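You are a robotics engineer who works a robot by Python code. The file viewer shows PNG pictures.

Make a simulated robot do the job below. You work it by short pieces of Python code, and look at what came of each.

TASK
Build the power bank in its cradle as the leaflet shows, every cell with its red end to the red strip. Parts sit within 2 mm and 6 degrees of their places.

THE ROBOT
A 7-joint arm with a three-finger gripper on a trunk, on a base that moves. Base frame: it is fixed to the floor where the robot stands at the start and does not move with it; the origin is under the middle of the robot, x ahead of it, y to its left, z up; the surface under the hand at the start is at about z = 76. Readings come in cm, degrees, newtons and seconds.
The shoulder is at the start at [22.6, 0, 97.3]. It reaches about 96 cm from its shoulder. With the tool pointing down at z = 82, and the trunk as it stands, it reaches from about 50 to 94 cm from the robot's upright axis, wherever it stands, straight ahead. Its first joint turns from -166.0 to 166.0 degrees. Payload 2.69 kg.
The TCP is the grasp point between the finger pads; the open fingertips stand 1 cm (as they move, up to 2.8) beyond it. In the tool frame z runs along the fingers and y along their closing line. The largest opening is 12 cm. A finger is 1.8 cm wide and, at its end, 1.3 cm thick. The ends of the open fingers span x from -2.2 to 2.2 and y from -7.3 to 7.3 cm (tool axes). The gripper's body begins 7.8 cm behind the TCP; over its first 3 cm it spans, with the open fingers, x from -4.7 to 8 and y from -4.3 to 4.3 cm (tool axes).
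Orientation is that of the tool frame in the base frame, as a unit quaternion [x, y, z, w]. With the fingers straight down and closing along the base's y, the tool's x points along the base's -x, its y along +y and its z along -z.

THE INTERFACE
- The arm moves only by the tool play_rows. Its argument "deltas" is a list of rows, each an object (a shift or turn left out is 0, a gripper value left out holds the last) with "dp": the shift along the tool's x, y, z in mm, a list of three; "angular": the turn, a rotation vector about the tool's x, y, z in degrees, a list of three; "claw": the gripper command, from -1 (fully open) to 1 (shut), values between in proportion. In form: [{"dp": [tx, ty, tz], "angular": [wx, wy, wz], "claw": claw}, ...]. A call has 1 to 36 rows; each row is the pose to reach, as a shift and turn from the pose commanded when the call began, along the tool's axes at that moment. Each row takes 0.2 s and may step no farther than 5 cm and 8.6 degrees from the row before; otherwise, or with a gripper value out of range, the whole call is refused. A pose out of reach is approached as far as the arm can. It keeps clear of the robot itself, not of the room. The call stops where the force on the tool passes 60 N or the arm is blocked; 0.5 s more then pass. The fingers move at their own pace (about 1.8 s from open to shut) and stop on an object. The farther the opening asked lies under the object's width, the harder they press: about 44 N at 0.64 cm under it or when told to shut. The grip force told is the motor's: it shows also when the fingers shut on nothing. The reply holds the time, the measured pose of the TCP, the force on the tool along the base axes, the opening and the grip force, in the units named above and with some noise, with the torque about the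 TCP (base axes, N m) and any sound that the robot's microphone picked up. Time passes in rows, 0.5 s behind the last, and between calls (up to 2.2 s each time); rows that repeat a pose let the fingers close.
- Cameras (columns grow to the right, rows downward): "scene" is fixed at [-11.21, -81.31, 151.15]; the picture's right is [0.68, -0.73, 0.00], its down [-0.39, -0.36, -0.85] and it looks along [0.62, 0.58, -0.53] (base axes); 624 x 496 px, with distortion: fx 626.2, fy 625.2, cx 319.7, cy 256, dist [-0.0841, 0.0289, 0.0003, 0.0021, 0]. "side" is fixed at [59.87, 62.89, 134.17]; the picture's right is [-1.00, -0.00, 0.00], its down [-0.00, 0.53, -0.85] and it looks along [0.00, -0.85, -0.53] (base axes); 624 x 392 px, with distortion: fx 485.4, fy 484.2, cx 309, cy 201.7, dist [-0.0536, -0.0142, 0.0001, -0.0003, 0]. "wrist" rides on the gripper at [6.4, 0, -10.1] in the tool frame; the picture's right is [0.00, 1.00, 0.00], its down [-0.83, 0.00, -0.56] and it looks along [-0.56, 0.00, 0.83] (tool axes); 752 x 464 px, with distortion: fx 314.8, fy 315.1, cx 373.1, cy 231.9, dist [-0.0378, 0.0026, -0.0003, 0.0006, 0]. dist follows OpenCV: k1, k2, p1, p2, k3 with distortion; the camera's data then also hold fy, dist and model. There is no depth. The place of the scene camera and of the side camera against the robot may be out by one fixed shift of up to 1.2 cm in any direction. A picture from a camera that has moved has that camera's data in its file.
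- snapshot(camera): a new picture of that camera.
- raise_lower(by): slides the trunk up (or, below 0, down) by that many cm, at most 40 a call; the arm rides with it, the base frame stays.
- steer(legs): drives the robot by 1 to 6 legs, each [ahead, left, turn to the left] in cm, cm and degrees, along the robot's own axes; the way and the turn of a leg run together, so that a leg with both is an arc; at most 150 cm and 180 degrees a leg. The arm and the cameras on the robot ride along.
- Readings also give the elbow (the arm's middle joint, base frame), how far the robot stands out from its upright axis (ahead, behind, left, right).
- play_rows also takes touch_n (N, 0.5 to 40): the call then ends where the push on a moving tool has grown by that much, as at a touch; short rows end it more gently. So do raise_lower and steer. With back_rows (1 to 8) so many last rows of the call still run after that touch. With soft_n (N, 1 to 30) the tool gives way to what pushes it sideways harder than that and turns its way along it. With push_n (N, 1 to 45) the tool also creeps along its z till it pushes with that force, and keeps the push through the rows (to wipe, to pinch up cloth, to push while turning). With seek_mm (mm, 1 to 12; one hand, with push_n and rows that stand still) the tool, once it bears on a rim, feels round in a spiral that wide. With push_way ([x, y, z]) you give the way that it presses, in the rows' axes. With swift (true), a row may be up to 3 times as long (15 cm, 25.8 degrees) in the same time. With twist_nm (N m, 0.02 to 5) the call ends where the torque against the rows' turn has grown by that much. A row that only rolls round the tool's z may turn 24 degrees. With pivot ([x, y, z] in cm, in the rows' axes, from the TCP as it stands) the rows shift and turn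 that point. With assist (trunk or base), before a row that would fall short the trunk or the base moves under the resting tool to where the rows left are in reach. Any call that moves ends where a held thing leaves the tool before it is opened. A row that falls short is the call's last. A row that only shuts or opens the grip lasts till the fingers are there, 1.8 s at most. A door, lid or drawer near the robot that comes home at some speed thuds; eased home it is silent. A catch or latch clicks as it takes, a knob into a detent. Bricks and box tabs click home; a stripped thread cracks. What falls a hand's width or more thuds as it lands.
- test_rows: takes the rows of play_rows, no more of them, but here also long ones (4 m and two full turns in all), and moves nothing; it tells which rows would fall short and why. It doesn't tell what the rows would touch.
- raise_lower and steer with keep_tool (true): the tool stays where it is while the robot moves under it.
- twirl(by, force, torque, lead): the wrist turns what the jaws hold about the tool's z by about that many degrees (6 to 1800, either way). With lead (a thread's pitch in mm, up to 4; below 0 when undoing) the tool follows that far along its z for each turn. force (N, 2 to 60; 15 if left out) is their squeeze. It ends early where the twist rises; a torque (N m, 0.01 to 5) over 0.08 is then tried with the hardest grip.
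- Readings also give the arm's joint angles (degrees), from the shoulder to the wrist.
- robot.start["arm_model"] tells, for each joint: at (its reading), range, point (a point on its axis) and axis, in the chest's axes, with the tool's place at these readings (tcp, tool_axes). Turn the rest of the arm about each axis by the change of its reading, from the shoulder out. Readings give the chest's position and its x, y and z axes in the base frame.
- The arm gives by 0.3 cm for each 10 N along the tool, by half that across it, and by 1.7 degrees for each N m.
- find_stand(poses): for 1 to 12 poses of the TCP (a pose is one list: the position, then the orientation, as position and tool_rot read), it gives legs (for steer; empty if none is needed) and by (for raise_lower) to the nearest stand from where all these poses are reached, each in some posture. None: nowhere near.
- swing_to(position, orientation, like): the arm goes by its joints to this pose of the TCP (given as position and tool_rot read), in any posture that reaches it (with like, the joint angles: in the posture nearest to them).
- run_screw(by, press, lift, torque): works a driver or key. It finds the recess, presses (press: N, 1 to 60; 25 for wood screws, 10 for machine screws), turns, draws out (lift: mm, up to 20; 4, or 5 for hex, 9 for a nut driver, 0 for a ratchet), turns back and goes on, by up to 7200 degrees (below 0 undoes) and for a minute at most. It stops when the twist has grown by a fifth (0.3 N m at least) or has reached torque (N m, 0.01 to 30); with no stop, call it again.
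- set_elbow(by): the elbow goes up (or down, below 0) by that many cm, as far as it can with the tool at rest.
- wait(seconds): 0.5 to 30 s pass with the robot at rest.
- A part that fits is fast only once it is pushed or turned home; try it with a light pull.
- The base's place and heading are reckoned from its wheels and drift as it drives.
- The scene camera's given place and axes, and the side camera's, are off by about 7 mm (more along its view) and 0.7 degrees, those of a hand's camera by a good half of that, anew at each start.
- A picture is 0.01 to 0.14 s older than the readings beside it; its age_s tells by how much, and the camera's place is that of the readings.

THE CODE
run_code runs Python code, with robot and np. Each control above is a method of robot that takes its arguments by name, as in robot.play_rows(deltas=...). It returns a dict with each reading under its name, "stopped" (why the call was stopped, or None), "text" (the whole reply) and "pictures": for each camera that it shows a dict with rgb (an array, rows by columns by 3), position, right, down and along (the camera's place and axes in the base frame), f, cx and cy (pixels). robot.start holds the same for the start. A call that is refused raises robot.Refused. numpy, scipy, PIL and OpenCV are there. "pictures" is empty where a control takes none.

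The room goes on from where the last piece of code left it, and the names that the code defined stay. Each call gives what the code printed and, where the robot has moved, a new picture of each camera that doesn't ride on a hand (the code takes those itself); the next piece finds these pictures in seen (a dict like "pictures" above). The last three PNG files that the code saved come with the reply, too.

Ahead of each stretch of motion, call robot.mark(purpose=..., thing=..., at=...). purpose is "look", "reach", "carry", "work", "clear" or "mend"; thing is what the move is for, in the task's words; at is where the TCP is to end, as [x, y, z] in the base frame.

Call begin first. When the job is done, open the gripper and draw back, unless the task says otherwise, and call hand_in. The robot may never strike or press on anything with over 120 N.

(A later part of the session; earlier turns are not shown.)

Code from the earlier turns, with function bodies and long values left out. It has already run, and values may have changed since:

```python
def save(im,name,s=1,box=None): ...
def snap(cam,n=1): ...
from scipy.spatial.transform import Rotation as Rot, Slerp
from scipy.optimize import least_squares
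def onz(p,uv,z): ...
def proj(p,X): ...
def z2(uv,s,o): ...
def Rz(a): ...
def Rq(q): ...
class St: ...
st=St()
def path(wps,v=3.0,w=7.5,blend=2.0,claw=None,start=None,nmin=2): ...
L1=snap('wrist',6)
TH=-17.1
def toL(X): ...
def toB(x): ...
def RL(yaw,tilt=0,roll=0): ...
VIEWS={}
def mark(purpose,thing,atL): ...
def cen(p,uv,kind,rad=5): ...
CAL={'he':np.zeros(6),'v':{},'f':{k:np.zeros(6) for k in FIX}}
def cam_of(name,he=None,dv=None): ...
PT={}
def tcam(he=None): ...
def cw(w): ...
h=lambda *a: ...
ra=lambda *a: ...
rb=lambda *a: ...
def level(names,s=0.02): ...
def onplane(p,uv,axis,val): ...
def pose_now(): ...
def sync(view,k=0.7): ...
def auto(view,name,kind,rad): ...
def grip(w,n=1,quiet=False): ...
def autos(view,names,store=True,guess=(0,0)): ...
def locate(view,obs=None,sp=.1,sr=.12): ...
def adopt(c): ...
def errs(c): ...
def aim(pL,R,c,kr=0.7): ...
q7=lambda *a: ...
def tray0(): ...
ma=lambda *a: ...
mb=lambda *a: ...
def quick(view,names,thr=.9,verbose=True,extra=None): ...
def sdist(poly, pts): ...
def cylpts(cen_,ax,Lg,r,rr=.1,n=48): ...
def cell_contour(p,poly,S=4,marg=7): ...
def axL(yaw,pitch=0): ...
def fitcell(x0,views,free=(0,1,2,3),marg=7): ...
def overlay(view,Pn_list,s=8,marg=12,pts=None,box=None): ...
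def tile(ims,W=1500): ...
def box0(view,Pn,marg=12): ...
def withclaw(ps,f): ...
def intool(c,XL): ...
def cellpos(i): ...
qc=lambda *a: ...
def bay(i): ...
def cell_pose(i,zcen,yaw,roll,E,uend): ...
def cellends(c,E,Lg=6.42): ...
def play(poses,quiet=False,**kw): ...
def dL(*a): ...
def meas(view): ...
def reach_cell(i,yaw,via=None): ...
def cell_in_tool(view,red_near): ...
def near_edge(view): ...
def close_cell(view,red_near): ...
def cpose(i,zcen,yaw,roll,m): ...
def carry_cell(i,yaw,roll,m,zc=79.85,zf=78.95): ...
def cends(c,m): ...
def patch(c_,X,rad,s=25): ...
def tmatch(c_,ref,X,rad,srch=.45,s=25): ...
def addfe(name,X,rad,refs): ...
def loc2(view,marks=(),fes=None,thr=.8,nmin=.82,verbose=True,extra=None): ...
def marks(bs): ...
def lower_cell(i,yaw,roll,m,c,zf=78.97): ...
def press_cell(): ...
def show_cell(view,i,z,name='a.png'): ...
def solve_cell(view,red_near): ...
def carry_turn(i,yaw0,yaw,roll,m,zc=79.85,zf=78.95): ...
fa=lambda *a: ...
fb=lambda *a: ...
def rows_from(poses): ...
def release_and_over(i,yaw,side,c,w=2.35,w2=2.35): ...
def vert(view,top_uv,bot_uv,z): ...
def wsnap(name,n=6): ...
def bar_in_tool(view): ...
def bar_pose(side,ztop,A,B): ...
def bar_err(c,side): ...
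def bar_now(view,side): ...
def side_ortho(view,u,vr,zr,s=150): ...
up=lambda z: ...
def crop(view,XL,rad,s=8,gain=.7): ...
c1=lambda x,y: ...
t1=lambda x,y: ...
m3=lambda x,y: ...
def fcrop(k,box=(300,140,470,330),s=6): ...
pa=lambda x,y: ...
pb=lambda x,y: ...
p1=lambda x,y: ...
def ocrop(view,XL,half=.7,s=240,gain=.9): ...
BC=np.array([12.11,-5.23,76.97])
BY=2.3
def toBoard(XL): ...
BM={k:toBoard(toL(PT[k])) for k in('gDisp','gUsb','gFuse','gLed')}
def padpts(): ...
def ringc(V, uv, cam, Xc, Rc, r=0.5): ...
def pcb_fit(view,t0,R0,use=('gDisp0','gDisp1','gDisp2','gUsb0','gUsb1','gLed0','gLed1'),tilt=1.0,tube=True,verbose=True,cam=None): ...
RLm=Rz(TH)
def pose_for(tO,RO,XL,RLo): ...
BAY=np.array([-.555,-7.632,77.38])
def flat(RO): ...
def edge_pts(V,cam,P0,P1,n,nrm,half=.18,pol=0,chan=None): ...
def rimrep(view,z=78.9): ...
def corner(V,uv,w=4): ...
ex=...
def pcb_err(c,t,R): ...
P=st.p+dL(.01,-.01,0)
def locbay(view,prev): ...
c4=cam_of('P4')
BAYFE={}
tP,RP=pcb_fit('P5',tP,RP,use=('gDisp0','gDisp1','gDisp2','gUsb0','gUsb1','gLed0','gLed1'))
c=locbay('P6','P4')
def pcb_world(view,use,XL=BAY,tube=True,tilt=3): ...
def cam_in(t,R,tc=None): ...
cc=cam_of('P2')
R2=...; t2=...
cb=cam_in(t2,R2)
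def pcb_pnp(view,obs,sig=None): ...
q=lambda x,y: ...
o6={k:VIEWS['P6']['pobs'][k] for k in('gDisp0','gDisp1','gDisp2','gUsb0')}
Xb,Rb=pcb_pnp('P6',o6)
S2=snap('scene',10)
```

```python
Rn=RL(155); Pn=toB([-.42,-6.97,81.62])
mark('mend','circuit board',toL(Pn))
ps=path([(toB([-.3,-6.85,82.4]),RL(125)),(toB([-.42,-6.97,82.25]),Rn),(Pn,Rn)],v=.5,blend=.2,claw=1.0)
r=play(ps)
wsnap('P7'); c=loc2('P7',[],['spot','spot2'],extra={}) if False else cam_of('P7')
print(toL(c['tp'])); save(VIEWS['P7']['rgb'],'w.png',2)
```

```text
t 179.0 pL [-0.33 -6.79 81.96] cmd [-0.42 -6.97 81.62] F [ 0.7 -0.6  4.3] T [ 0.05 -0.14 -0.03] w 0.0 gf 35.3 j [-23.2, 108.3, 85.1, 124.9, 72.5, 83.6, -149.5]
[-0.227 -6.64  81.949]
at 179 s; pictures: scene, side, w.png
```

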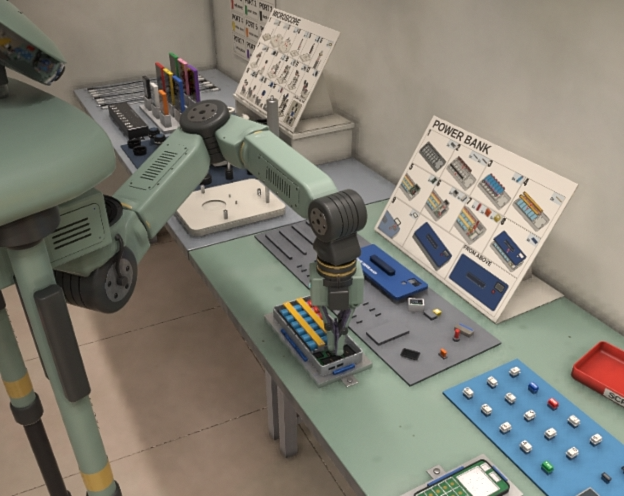

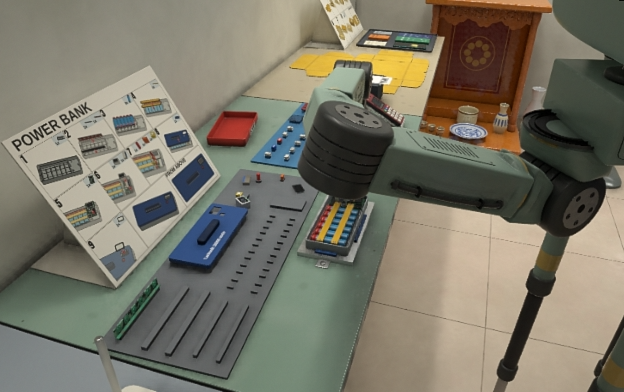

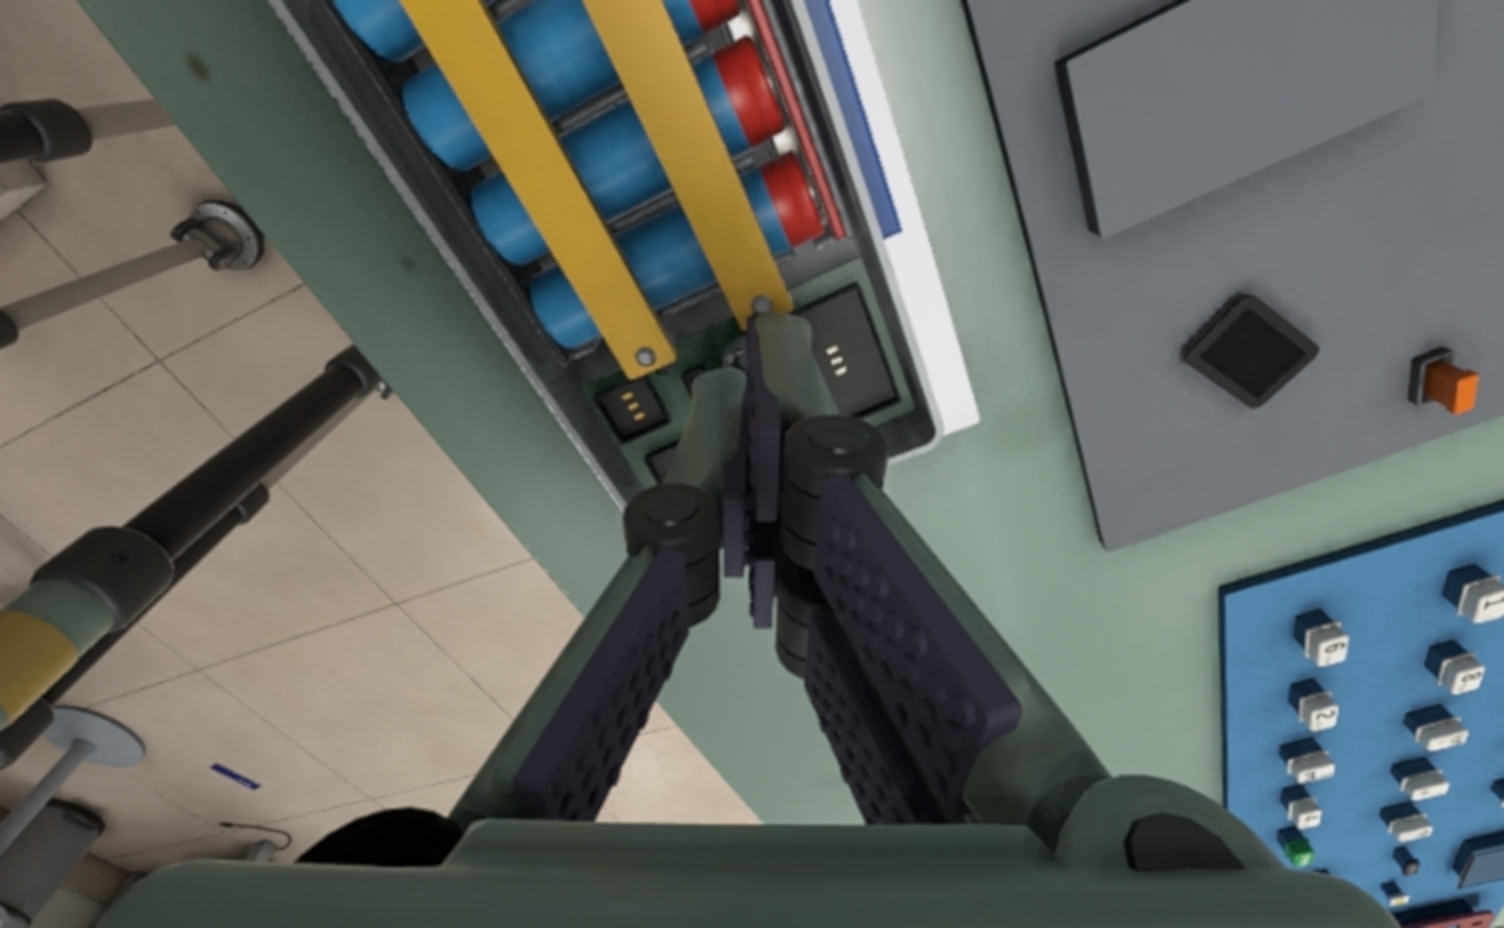

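```python
print(Rq(robot.start['tool_rot']).round(3))
```

```text
[[-1.  0.  0.]
 [ 0.  1.  0.]
 [ 0.  0. -1.]]
at 179 s; pictures: none, as the robot has not moved
```

```python
R0=np.diag([-1.,1,-1])
def RL(yaw,tilt=0,roll=0,_R=np.diag([-1.,1,-1]),_TH=TH):
    return Rz(_TH+yaw)@_R@Rot.from_euler('y',-tilt,degrees=True).as_matrix()@Rot.from_euler('x',roll,degrees=True).as_matrix()
def yaw_of(R): 
    x=RLm.T@R[:,0]; return np.degrees(np.arctan2(-x[1],-x[0]))%360
print(yaw_of(st.R), yaw_of(RL(205)))
Rn=RL(205); Pn=toB([-.12,-7.02,81.62])
mark('mend','circuit board',toL(Pn))
ps=path([(toB([-.4,-6.97,82.35]),st.R),(toB([-.12,-7.02,82.3]),Rn),(Pn,Rn)],v=.5,blend=.15,claw=1.0)
r=play(ps)
wsnap('P8')
def locpins(view,extra={},keys=('pinFR','pinNR')):
    V=VIEWS[view]; CAL['v'][view]=np.zeros(6); cc=cam_of(view); ex=dict(extra); im=V['rgb'].astype(float); sc_=im[...,0]-im[...,2]; yy,xx=np.mgrid[:464,:752]
    for k in keys:
        uv=proj(cc,PT[k]); rad=.36*315/((PT[k]-cc['position'])@cc['along'])
        for it in range(6):
            mk=(xx-uv[0])**2+(yy-uv[1])**2<=(rad*(1.2 if it<2 else .85))**2; hi=np.percentile(sc_[mk],85); w=np.clip(hi*.8-sc_[mk],0,hi*.6); uv=np.array([(xx[mk]*w).sum(),(yy[mk]*w).sum()])/w.sum()
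        ex[k]=uv
    return loc2(view,[],['spot','spot2'],extra=ex,thr=1.0)
c=locpins('P8'); save(VIEWS['P8']['rgb'],'w.png',2)
```

```text
244.85970780684858 205.0
t 181.2 pL [-0.07 -7.   81.81] cmd [-0.12 -7.02 81.62] F [-0.8  0.1  0.1] T [-0.02 -0.05 -0.02] w 0.0 gf 35.7 j [-22.5, 103.3, 83.2, 124.2, 75.2, 88.0, -109.9]
loc P8 spot pinFR pinNR | d [-0.2   0.33 -0.5 ] max 2.7 rel [ 0.44  -8.439 81.209] err [-0.01  0.53 -0.41] rot [-0.02  0.06  0.44]
at 181 s; pictures: scene, side, w.png
```

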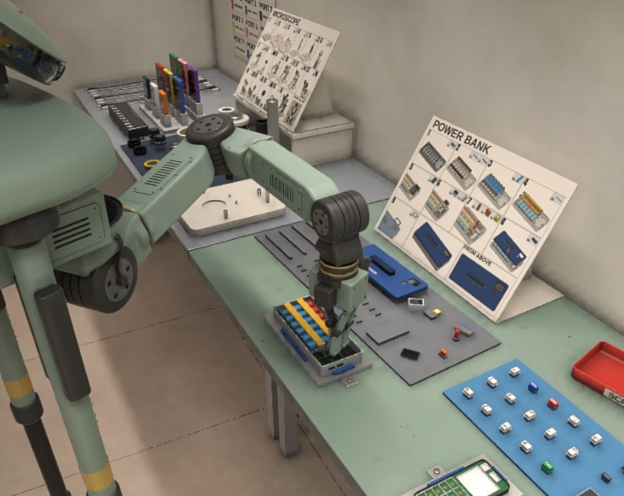

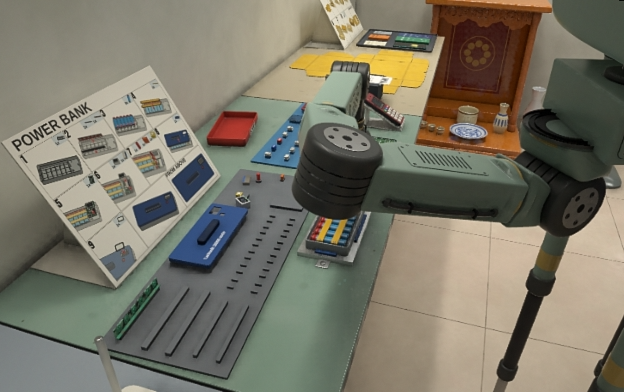

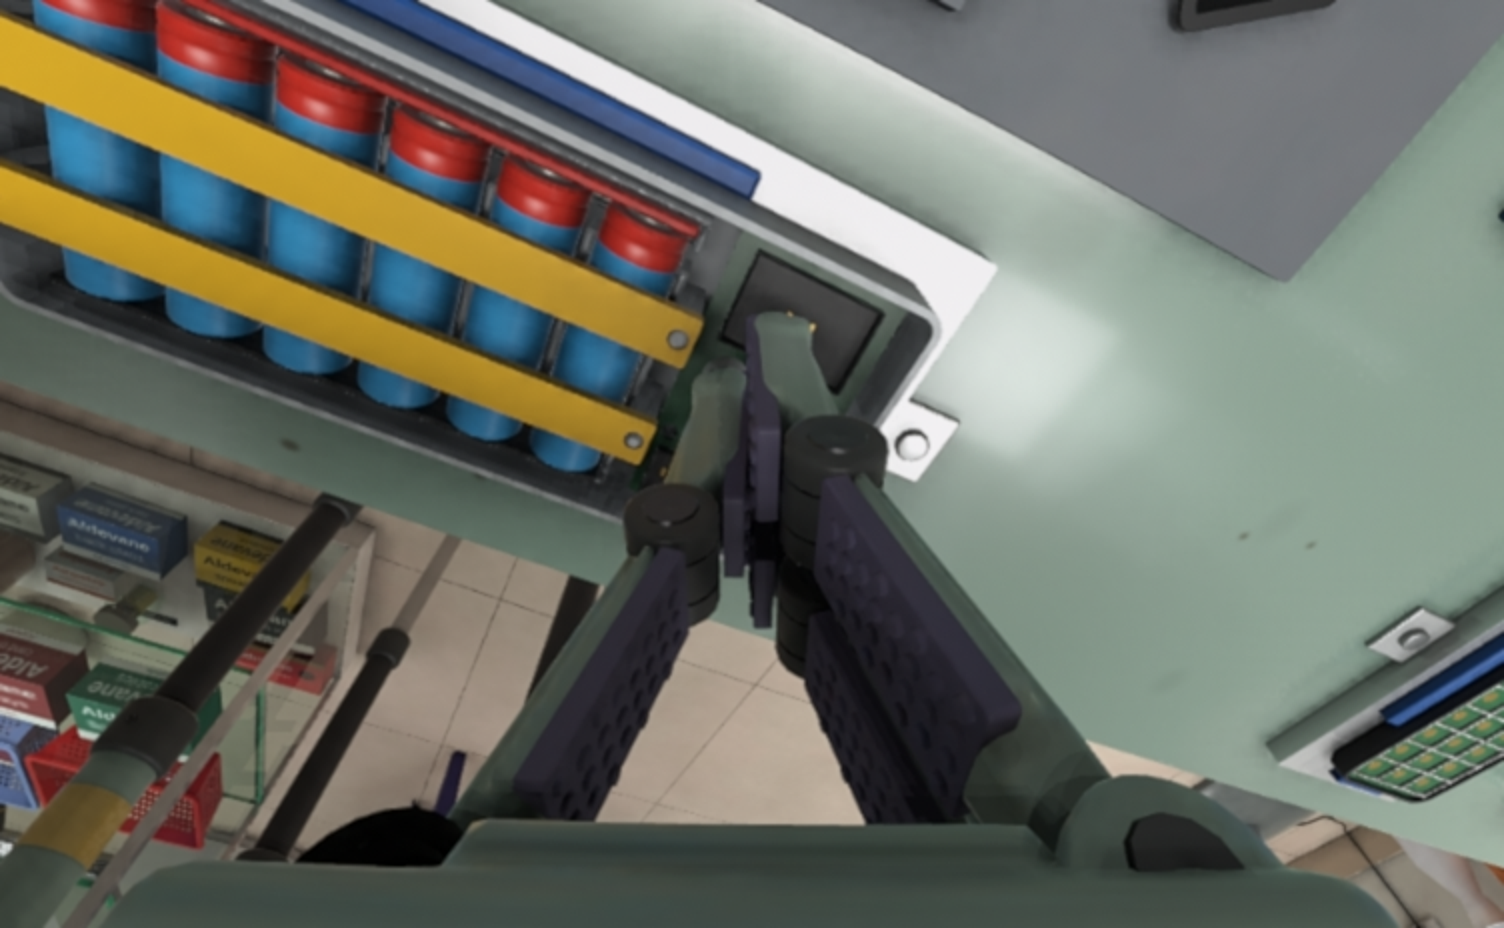

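```python
V=VIEWS['P8']; h2x=lambda x,y:z2((x,y),2,(0,0))
ex={'pinFR':h2x(677,340),'pinNR':h2x(633,441),'bolt-':h2x(912,445),'plate1':corner(V,h2x(997,266)),'spot':cen(V,h2x(290,444),'dark',6)}
c=loc2('P8',[],['spot2'],extra=ex,thr=1.2)
for k,uv in ex.items(): print(k,(proj(c,PT[k])-uv).round(2),end='; ')
print(); print('tube in tool',intool(c,[-.15,-6.34,78.48]))
P=st.p.copy(); P[2]=81.2
mark('mend','circuit board',toL(P)+[0,-.35,0])
r=play(path([(P,st.R)],v=.15),touch_n=2.5)
wsnap('P9'); save(VIEWS['P9']['rgb'][90:260,290:490],'w.png',6)
```

```text
loc P8 pinFR pinNR bolt- spot | d [-0.12 -0.17 -0.02] max 0.3 rel [ 0.663 -8.889 81.691] err [0.21 0.08 0.07] rot [ 0.03  0.04 -0.21]
pinFR [0.11 0.04]; pinNR [ 0.26 -0.11]; bolt- [-0.26  0.21]; plate1 [-0.76  3.26]; spot [-0.07 -0.02]; 
tube in tool [ 0.032 -0.643  3.211]
t 182.8 pL [-0.11 -6.97 81.47] cmd [-0.12 -7.02 81.24] F [0.3 0.4 1. ] T [0.01 0.   0.03] w 0.0 gf 36.3 j [-22.5, 103.2, 83.6, 124.4, 75.5, 87.8, -110.1]
   > stopped in row 5: the force on the tool changed by as much as was asked; the commanded pose now lies on the row's line, as far along as the tool got
at 183 s; pictures: scene, side, w.png
```

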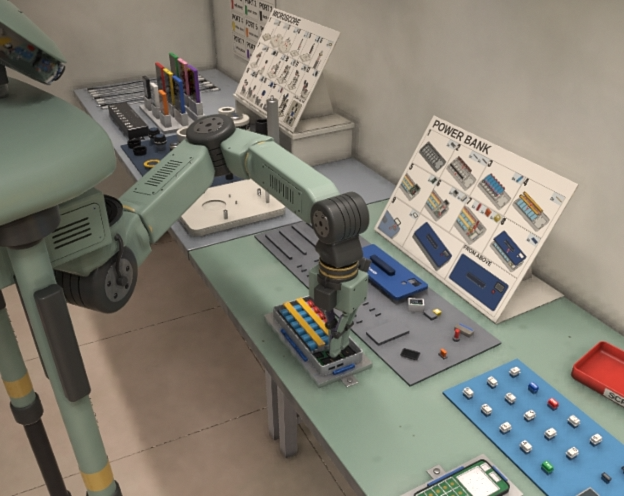

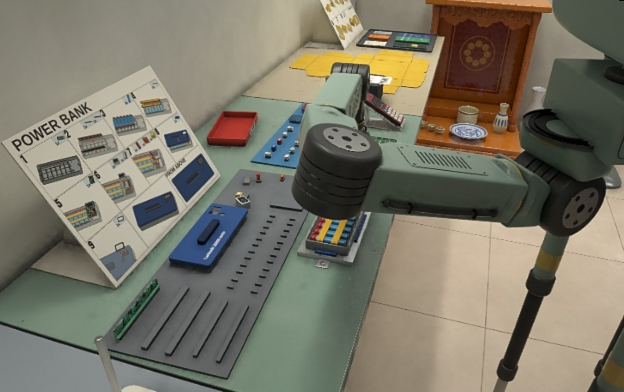

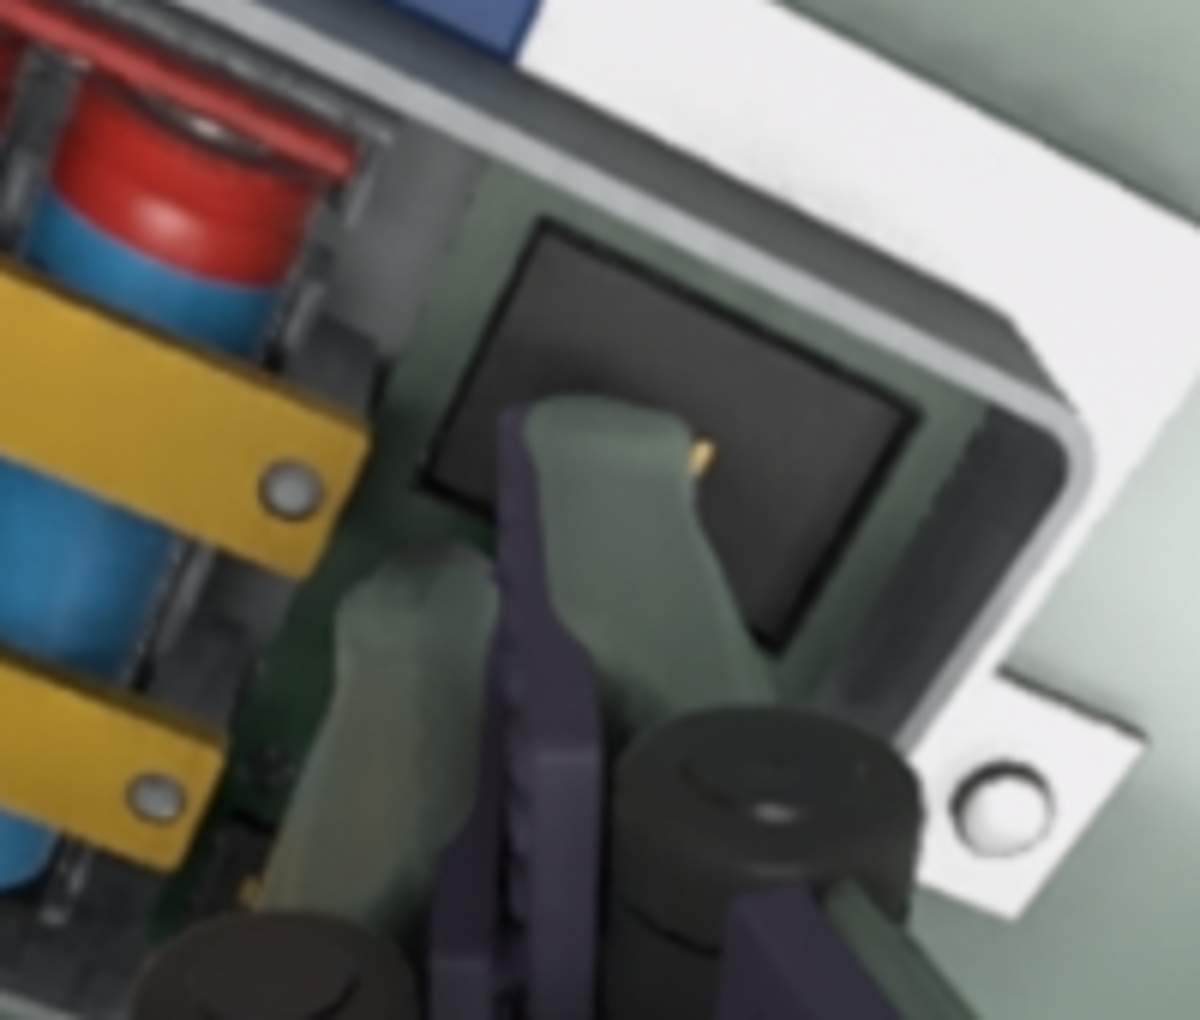

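```python
def locN(view,ref='P8'):
    CAL['v'][view]=CAL['v'][ref].copy(); cc=cam_of(view); ex={}
    for k,rad in(('pinFR',.4),('pinNR',.4),('bolt-',.55),('spot',.6),('n1',.6),('n2',.5),('n3',.5)):
        uv,s_=tmatch(cc,cam_of(ref),PT[k],rad,.45)
        if s_>.8: ex[k]=uv
    return loc2(view,[],['spot2'],extra=ex,thr=.8)
c8=cam_of('P8'); PT['n1']=onz(c8,h2x(995,266),76.64); PT['n2']=onz(c8,h2x(758,174),77.1); PT['n3']=onz(c8,h2x(1285,279),76.27)
c=locN('P9')
BM['dNL']=np.array([1.17,1.63,.33]); BM['dFL']=np.array([3.37,1.63,.33]); BM['dFR']=np.array([3.37,-1.62,.33])
q=lambda x,y:z2((x,y),6,(290,90))
for k,uv in dict(dFL=q(543,215),dFR=q(922,415),dNR=q(778,655),dNL=q(418,485)).items(): print(k,toL(onz(c,uv,(Xb+Rb@BM[k])[2])).round(2),(Xb+Rb@BM[k]).round(2))
p0=st.p.copy()
r=play([(p0+dL(0,-.04,-.06),st.R,None),(p0+dL(0,-.12,-.07),st.R,None),(p0+dL(-.01,-.21,-.09),st.R,None),(p0+dL(-.02,-.29,-.12),st.R,None)],touch_n=8)
wsnap('P10'); c=locN('P10')
im=overlay('P10',[toB(BAY+np.array([BM[k] for k in('dFL','dFR','dNR','dNL')])),toB(Xb+np.array([BM[k] for k in('dFL','dFR','dNR','dNL')])@Rb.T)],s=7,box=(290,90,490,260)); save(im,'w.png')
```

```text
loc P9 pinFR pinNR bolt- spot n1 n2 n3 | d [-0.14 -0.17 -0.1 ] max 0.2 rel [ 0.644 -8.885 81.438] err [0.19 0.09 0.2 ] rot [ 0.08 -0.   -0.13]
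dFL [ 2.97 -5.79 77.69] [ 2.87 -5.77 77.69]
dFR [ 2.93 -8.97 77.92] [ 2.86 -9.01 77.92]
dNR [ 0.78 -8.95 78.09] [ 0.66 -8.99 78.09]
dNL [ 0.76 -5.8  77.86] [ 0.68 -5.75 77.86]
t 183.8 pL [-0.07 -7.26 81.38] cmd [-0.14 -7.31 81.12] F [ 0.6 -0.   0.4] T [0.01 0.01 0.  ] w 0.0 gf 36.2 j [-21.9, 103.2, 83.8, 124.3, 75.6, 87.6, -110.4]
loc P10 pinFR pinNR bolt- spot n1 n2 n3 | d [ 0.01 -0.12 -0.03] max 0.2 rel [ 0.597 -9.187 81.293] err [0.17 0.07 0.17] rot [ 0.11  0.02 -0.14]
at 184 s; pictures: scene, side, w.png
```

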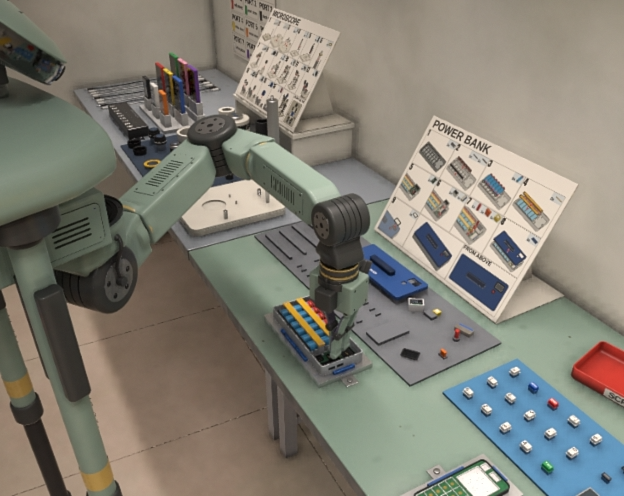

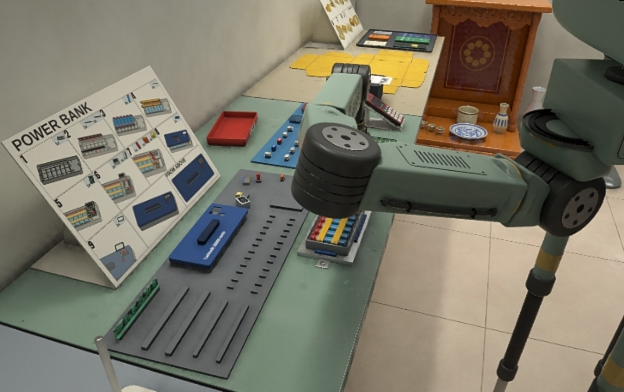

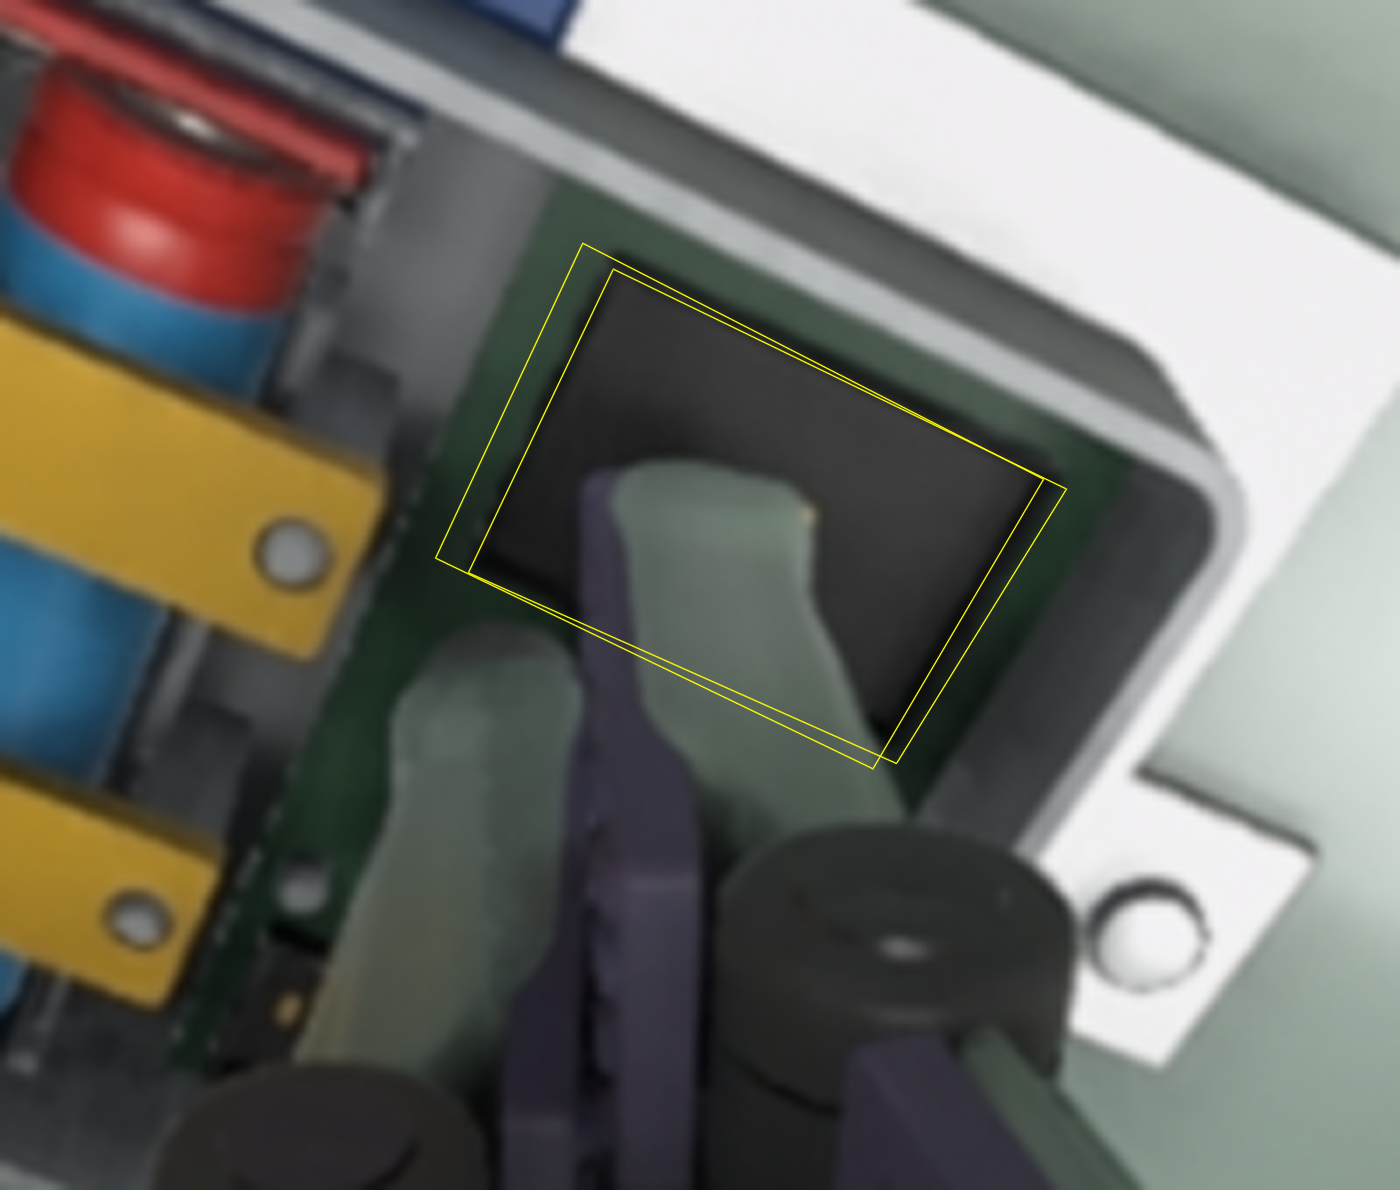

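```python
P=st.p.copy(); P[2]=80.3
mark('work','circuit board',toL(P))
r=play(path([(P,st.R)],v=.3),touch_n=20)
wsnap('P11'); c=locN('P11')
im=overlay('P11',[toB(BAY+np.array([BM[k] for k in('dFL','dFR','dNR','dNL')]))],s=7,box=(290,90,490,260)); save(im,'w.png')
```

```text
t 185.6 pL [-0.05 -7.25 81.11] cmd [-0.14 -7.31 80.38] F [-0.7 -0.3  3.8] T [-0.01  0.01  0.01] w 0.0 gf 36.1 j [-21.9, 103.2, 84.2, 124.3, 75.9, 87.4, -110.4]
   > stopped in row 5: the force on the tool changed by as much as was asked; the commanded pose now lies on the row's line, as far along as the tool got
loc P11 pinFR pinNR bolt- spot n1 n2 n3 | d [-0.13 -0.11  0.07] max 0.2 rel [ 0.613 -9.169 81.067] err [0.18 0.09 0.69] rot [ 0.11 -0.08 -0.14]
at 186 s; pictures: scene, side, w.png
```

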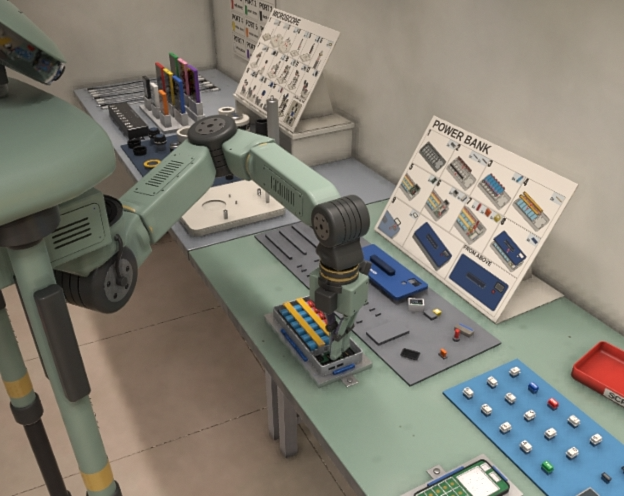

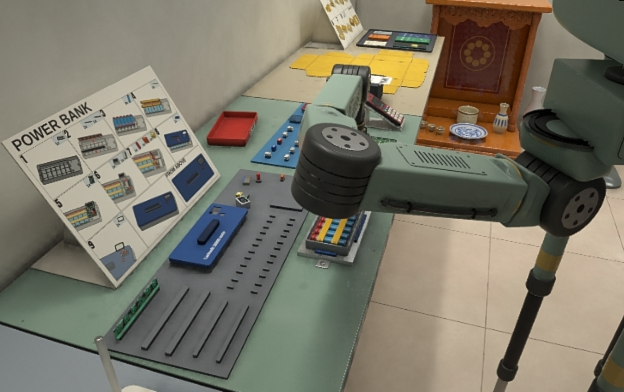

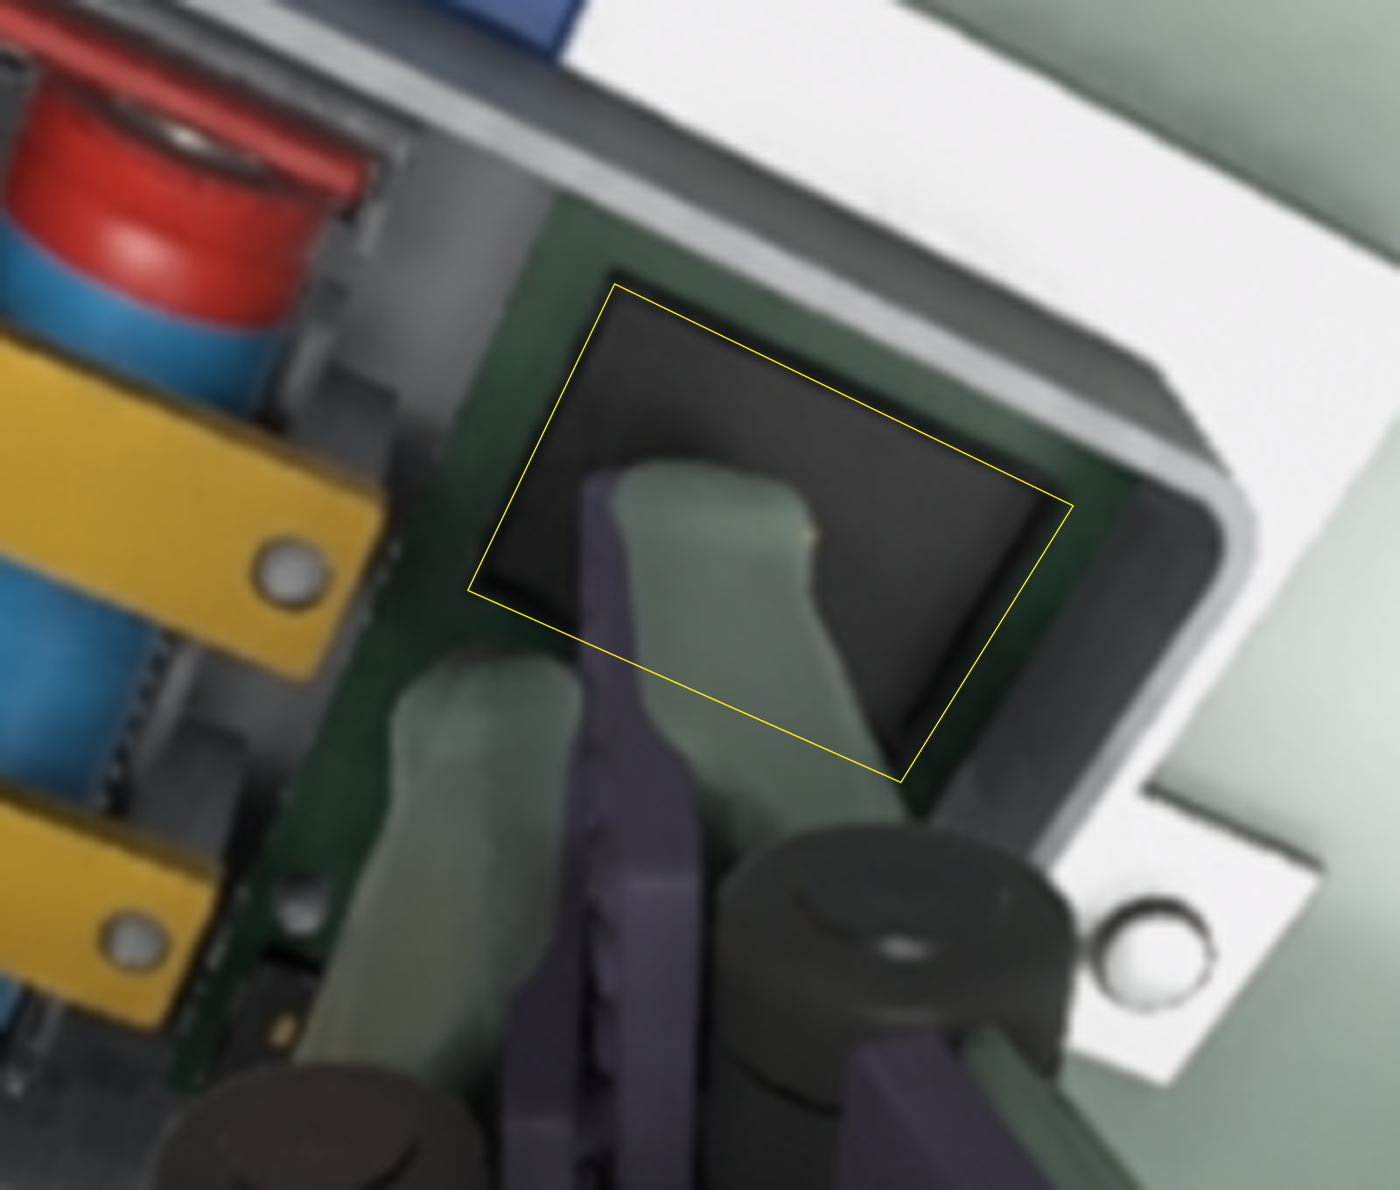

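```python
st.p[2]=80.87
def best_views(XL,n=6):
    o=[]
    for k in VIEWS:
        cc=cam_of(k); X=toB(XL); uv=proj(cc,X); d=np.linalg.norm(X-cc['position'])
        if 15<uv[0]<737 and 15<uv[1]<400 and (X-cc['position'])@cc['along']>0 and not(250<uv[0]<520 and uv[1]>230): o.append((round(d,1),k,toL(cc['position']).round(1),uv.round(),k in CAL['v']))
    return sorted(o,key=lambda a:a[0])[:n]
for n,X in dict(disp=[21.2,-1.6,77.5],usb=[24.5,-12,77],btn=[22.1,-12.85,77.5],fuse=[17.4,-15.3,77.2],led=[23.7,-5.06,77],win=[12,-12.3,76.5]).items():
    print(n,[(a[0],a[1],tuple(a[2]),tuple(a[3])) for a in best_views(X,9)])
save(np.hstack([crop('P4',[21.2,-1.6,77.3],(45,40),8)[:640,:700],crop('C1',[21.2,-1.6,77.3],(45,40),8)[:640,:700]]),'a.png')
save(crop('W0',[22,-9,77.3],(85,55),9),'b.png')
save(L1['rgb'][::-1,::-1],'w.png',2.2)
```

```text
disp [(np.float64(18.0), 'P2', (np.float64(12.7), np.float64(-10.9), np.float64(90.4)), (np.float64(200.0), np.float64(235.0))), (np.float64(18.2), 'P3', (np.float64(12.8), np.float64(-11.2), np.float64(90.4)), (np.float64(203.0), np.float64(238.0))), (np.float64(18.7), 'P1', (np.float64(12.9), np.float64(-11.2), np.float64(91.3)), (np.float64(211.0), np.float64(228.0))), (np.float64(23.5), 'E1', (np.float64(4.3), np.float64(9.2), np.float64(89.6)), (np.float64(185.0), np.float64(344.0))), (np.float64(23.8), 'E2', (np.float64(3.9), np.float64(9.4), np.float64(89.7)), (np.float64(186.0), np.float64(342.0))), (np.float64(26.3), 'T1', (np.float64(2.1), np.float64(-5.9), np.float64(95.0)), (np.float64(39.0), np.float64(121.0))), (np.float64(26.3), 'T1b', (np.float64(2.1), np.float64(-5.8), np.float64(95.0)), (np.float64(37.0), np.float64(119.0))), (np.float64(28.6), 'P5', (np.float64(-0.1), np.float64(-13.6), np.float64(92.2)), (np.float64(33.0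), np.float64(256.0))), (np.float64(28.6), 'P6', (np.float64(-0.1), np.float64(-13.6), np.float64(92.2)), (np.float64(33.0), np.float64(256.0)))]
usb [(np.float64(26.9), 'C2', (np.float64(4.6), np.float64(0.9), np.float64(89.7)), (np.float64(175.0), np.float64(359.0))), (np.float64(27.0), 'C1', (np.float64(4.6), np.float64(1.1), np.float64(89.7)), (np.float64(172.0), np.float64(361.0))), (np.float64(29.3), 'F1', (np.float64(4.2), np.float64(5.1), np.float64(89.6)), (np.float64(116.0), np.float64(363.0))), (np.float64(29.4), 'F2', (np.float64(4.2), np.float64(5.1), np.float64(89.7)), (np.float64(120.0), np.float64(359.0))), (np.float64(31.9), 'E1', (np.float64(4.3), np.float64(9.2), np.float64(89.6)), (np.float64(57.0), np.float64(359.0))), (np.float64(32.3), 'E2', (np.float64(3.9), np.float64(9.4), np.float64(89.7)), (np.float64(61.0), np.float64(357.0))), (np.float64(39.3), 'G4', (np.float64(-7.4), np.float64(6.2), np.float64(91.1)), (np.float64(239.0), np.float64(384.0))), (np.float64(39.8), 'G3', (np.float64(-7.6), np.float64(6.2), np.float64(91.9)), (np.float64(244.0), np.float64(378.0))), (np.float64(45.1), 'W0', (np.float64(-6.6), np.float64(-3.5), np.float64(108.6)), (np.float64(243.0), np.float64(268.0)))]
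btn [(np.float64(25.4), 'C2', (np.float64(4.6), np.float64(0.9), np.float64(89.7)), (np.float64(146.0), np.float64(343.0))), (np.float64(25.5), 'C1', (np.float64(4.6), np.float64(1.1), np.float64(89.7)), (np.float64(143.0), np.float64(345.0))), (np.float64(28.0), 'F1', (np.float64(4.2), np.float64(5.1), np.float64(89.6)), (np.float64(83.0), np.float64(346.0))), (np.float64(28.2), 'F2', (np.float64(4.2), np.float64(5.1), np.float64(89.7)), (np.float64(87.0), np.float64(343.0))), (np.float64(30.8), 'E1', (np.float64(4.3), np.float64(9.2), np.float64(89.6)), (np.float64(20.0), np.float64(343.0))), (np.float64(31.2), 'E2', (np.float64(3.9), np.float64(9.4), np.float64(89.7)), (np.float64(24.0), np.float64(341.0))), (np.float64(35.9), 'E5', (np.float64(-7.4), np.float64(0.4), np.float64(93.1)), (np.float64(232.0), np.float64(397.0))), (np.float64(37.6), 'G4', (np.float64(-7.4), np.float64(6.2), np.float64(91.1)), (np.float64(224.0), np.float64(373.0))), (np.float64(37.8), 'G5', (np.float64(-7.4), np.float64(4.8), np.float64(93.1)), (np.float64(189.0), np.float64(394.0)))]
fuse [(np.float64(24.2), 'C2', (np.float64(4.6), np.float64(0.9), np.float64(89.7)), (np.float64(77.0), np.float64(284.0))), (np.float64(24.3), 'C1', (np.float64(4.6), np.float64(1.1), np.float64(89.7)), (np.float64(74.0), np.float64(285.0))), (np.float64(25.7), 'P7', (np.float64(2.5), np.float64(-0.4), np.float64(92.0)), (np.float64(733.0), np.float64(195.0))), (np.float64(32.0), 'M3', (np.float64(-6.3), np.float64(1.9), np.float64(90.1)), (np.float64(152.0), np.float64(391.0))), (np.float64(32.0), 'C7', (np.float64(-7.5), np.float64(-1.7), np.float64(91.9)), (np.float64(212.0), np.float64(375.0))), (np.float64(32.8), 'E6', (np.float64(-7.5), np.float64(0.4), np.float64(91.8)), (np.float64(187.0), np.float64(376.0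))), (np.float64(33.3), 'E4', (np.float64(-7.4), np.float64(2.0), np.float64(91.2)), (np.float64(232.0), np.float64(346.0))), (np.float64(33.4), 'E5', (np.float64(-7.4), np.float64(0.4), np.float64(93.1)), (np.float64(192.0), np.float64(365.0))), (np.float64(33.5), 'M1', (np.float64(-7.5), np.float64(1.9), np.float64(91.6)), (np.float64(166.0), np.float64(381.0)))]
led [(np.float64(18.3), 'P2', (np.float64(12.7), np.float64(-10.9), np.float64(90.4)), (np.float64(133.0), np.float64(165.0))), (np.float64(18.4), 'P3', (np.float64(12.8), np.float64(-11.2), np.float64(90.4)), (np.float64(137.0), np.float64(169.0))), (np.float64(19.0), 'P1', (np.float64(12.9), np.float64(-11.2), np.float64(91.3)), (np.float64(148.0), np.float64(161.0))), (np.float64(25.3), 'F1', (np.float64(4.2), np.float64(5.1), np.float64(89.6)), (np.float64(211.0), np.float64(361.0))), (np.float64(25.4), 'F2', (np.float64(4.2), np.float64(5.1), np.float64(89.7)), (np.float64(214.0), np.float64(358.0))), (np.float64(27.2), 'E1', (np.float64(4.3), np.float64(9.2), np.float64(89.6)), (np.float64(149.0), np.float64(358.0))), (np.float64(27.6), 'E2', (np.float64(3.9), np.float64(9.4), np.float64(89.7)), (np.float64(151.0), np.float64(356.0))), (np.float64(32.9), 'H1', (np.float64(3.7), np.float64(17.6), np.float64(89.9)), (np.float64(45.0), np.float64(350.0))), (np.float64(32.9), 'H2', (np.float64(3.7), np.float64(17.6), np.float64(89.9)), (np.float64(44.0), np.float64(351.0)))]
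win [(np.float64(19.9), 'P5', (np.float64(-0.1), np.float64(-13.6), np.float64(92.2)), (np.float64(108.0), np.float64(60.0))), (np.float64(19.9), 'P6', (np.float64(-0.1), np.float64(-13.6), np.float64(92.2)), (np.float64(108.0), np.float64(60.0))), (np.float64(20.1), 'C2', (np.float64(4.6), np.float64(0.9), np.float64(89.7)), (np.float64(96.0), np.float64(195.0))), (np.float64(20.2), 'C1', (np.float64(4.6), np.float64(1.1), np.float64(89.7)), (np.float64(92.0), np.float64(196.0))), (np.float64(20.4), 'P4', (np.float64(-0.1), np.float64(-13.6), np.float64(92.9)), (np.float64(118.0), np.float64(58.0))), (np.float64(21.7), 'P7', (np.float64(2.5), np.float64(-0.4), np.float64(92.0)), (np.float64(622.0), np.float64(180.0))), (np.float64(23.1), 'F1', (np.float64(4.2), np.float64(5.1), np.float64(89.6)), (np.float64(16.0), np.float64(201.0))), (np.float64(23.2), 'F2', (np.float64(4.2), np.float64(5.1), np.float64(89.7)), (np.float64(21.0), np.float64(199.0))), (np.float64(26.8), 'M3', (np.float64(-6.3), np.float64(1.9), np.float64(90.1)), (np.float64(169.0), np.float64(341.0)))]
at 186 s; pictures: a.png, b.png, w.png
```

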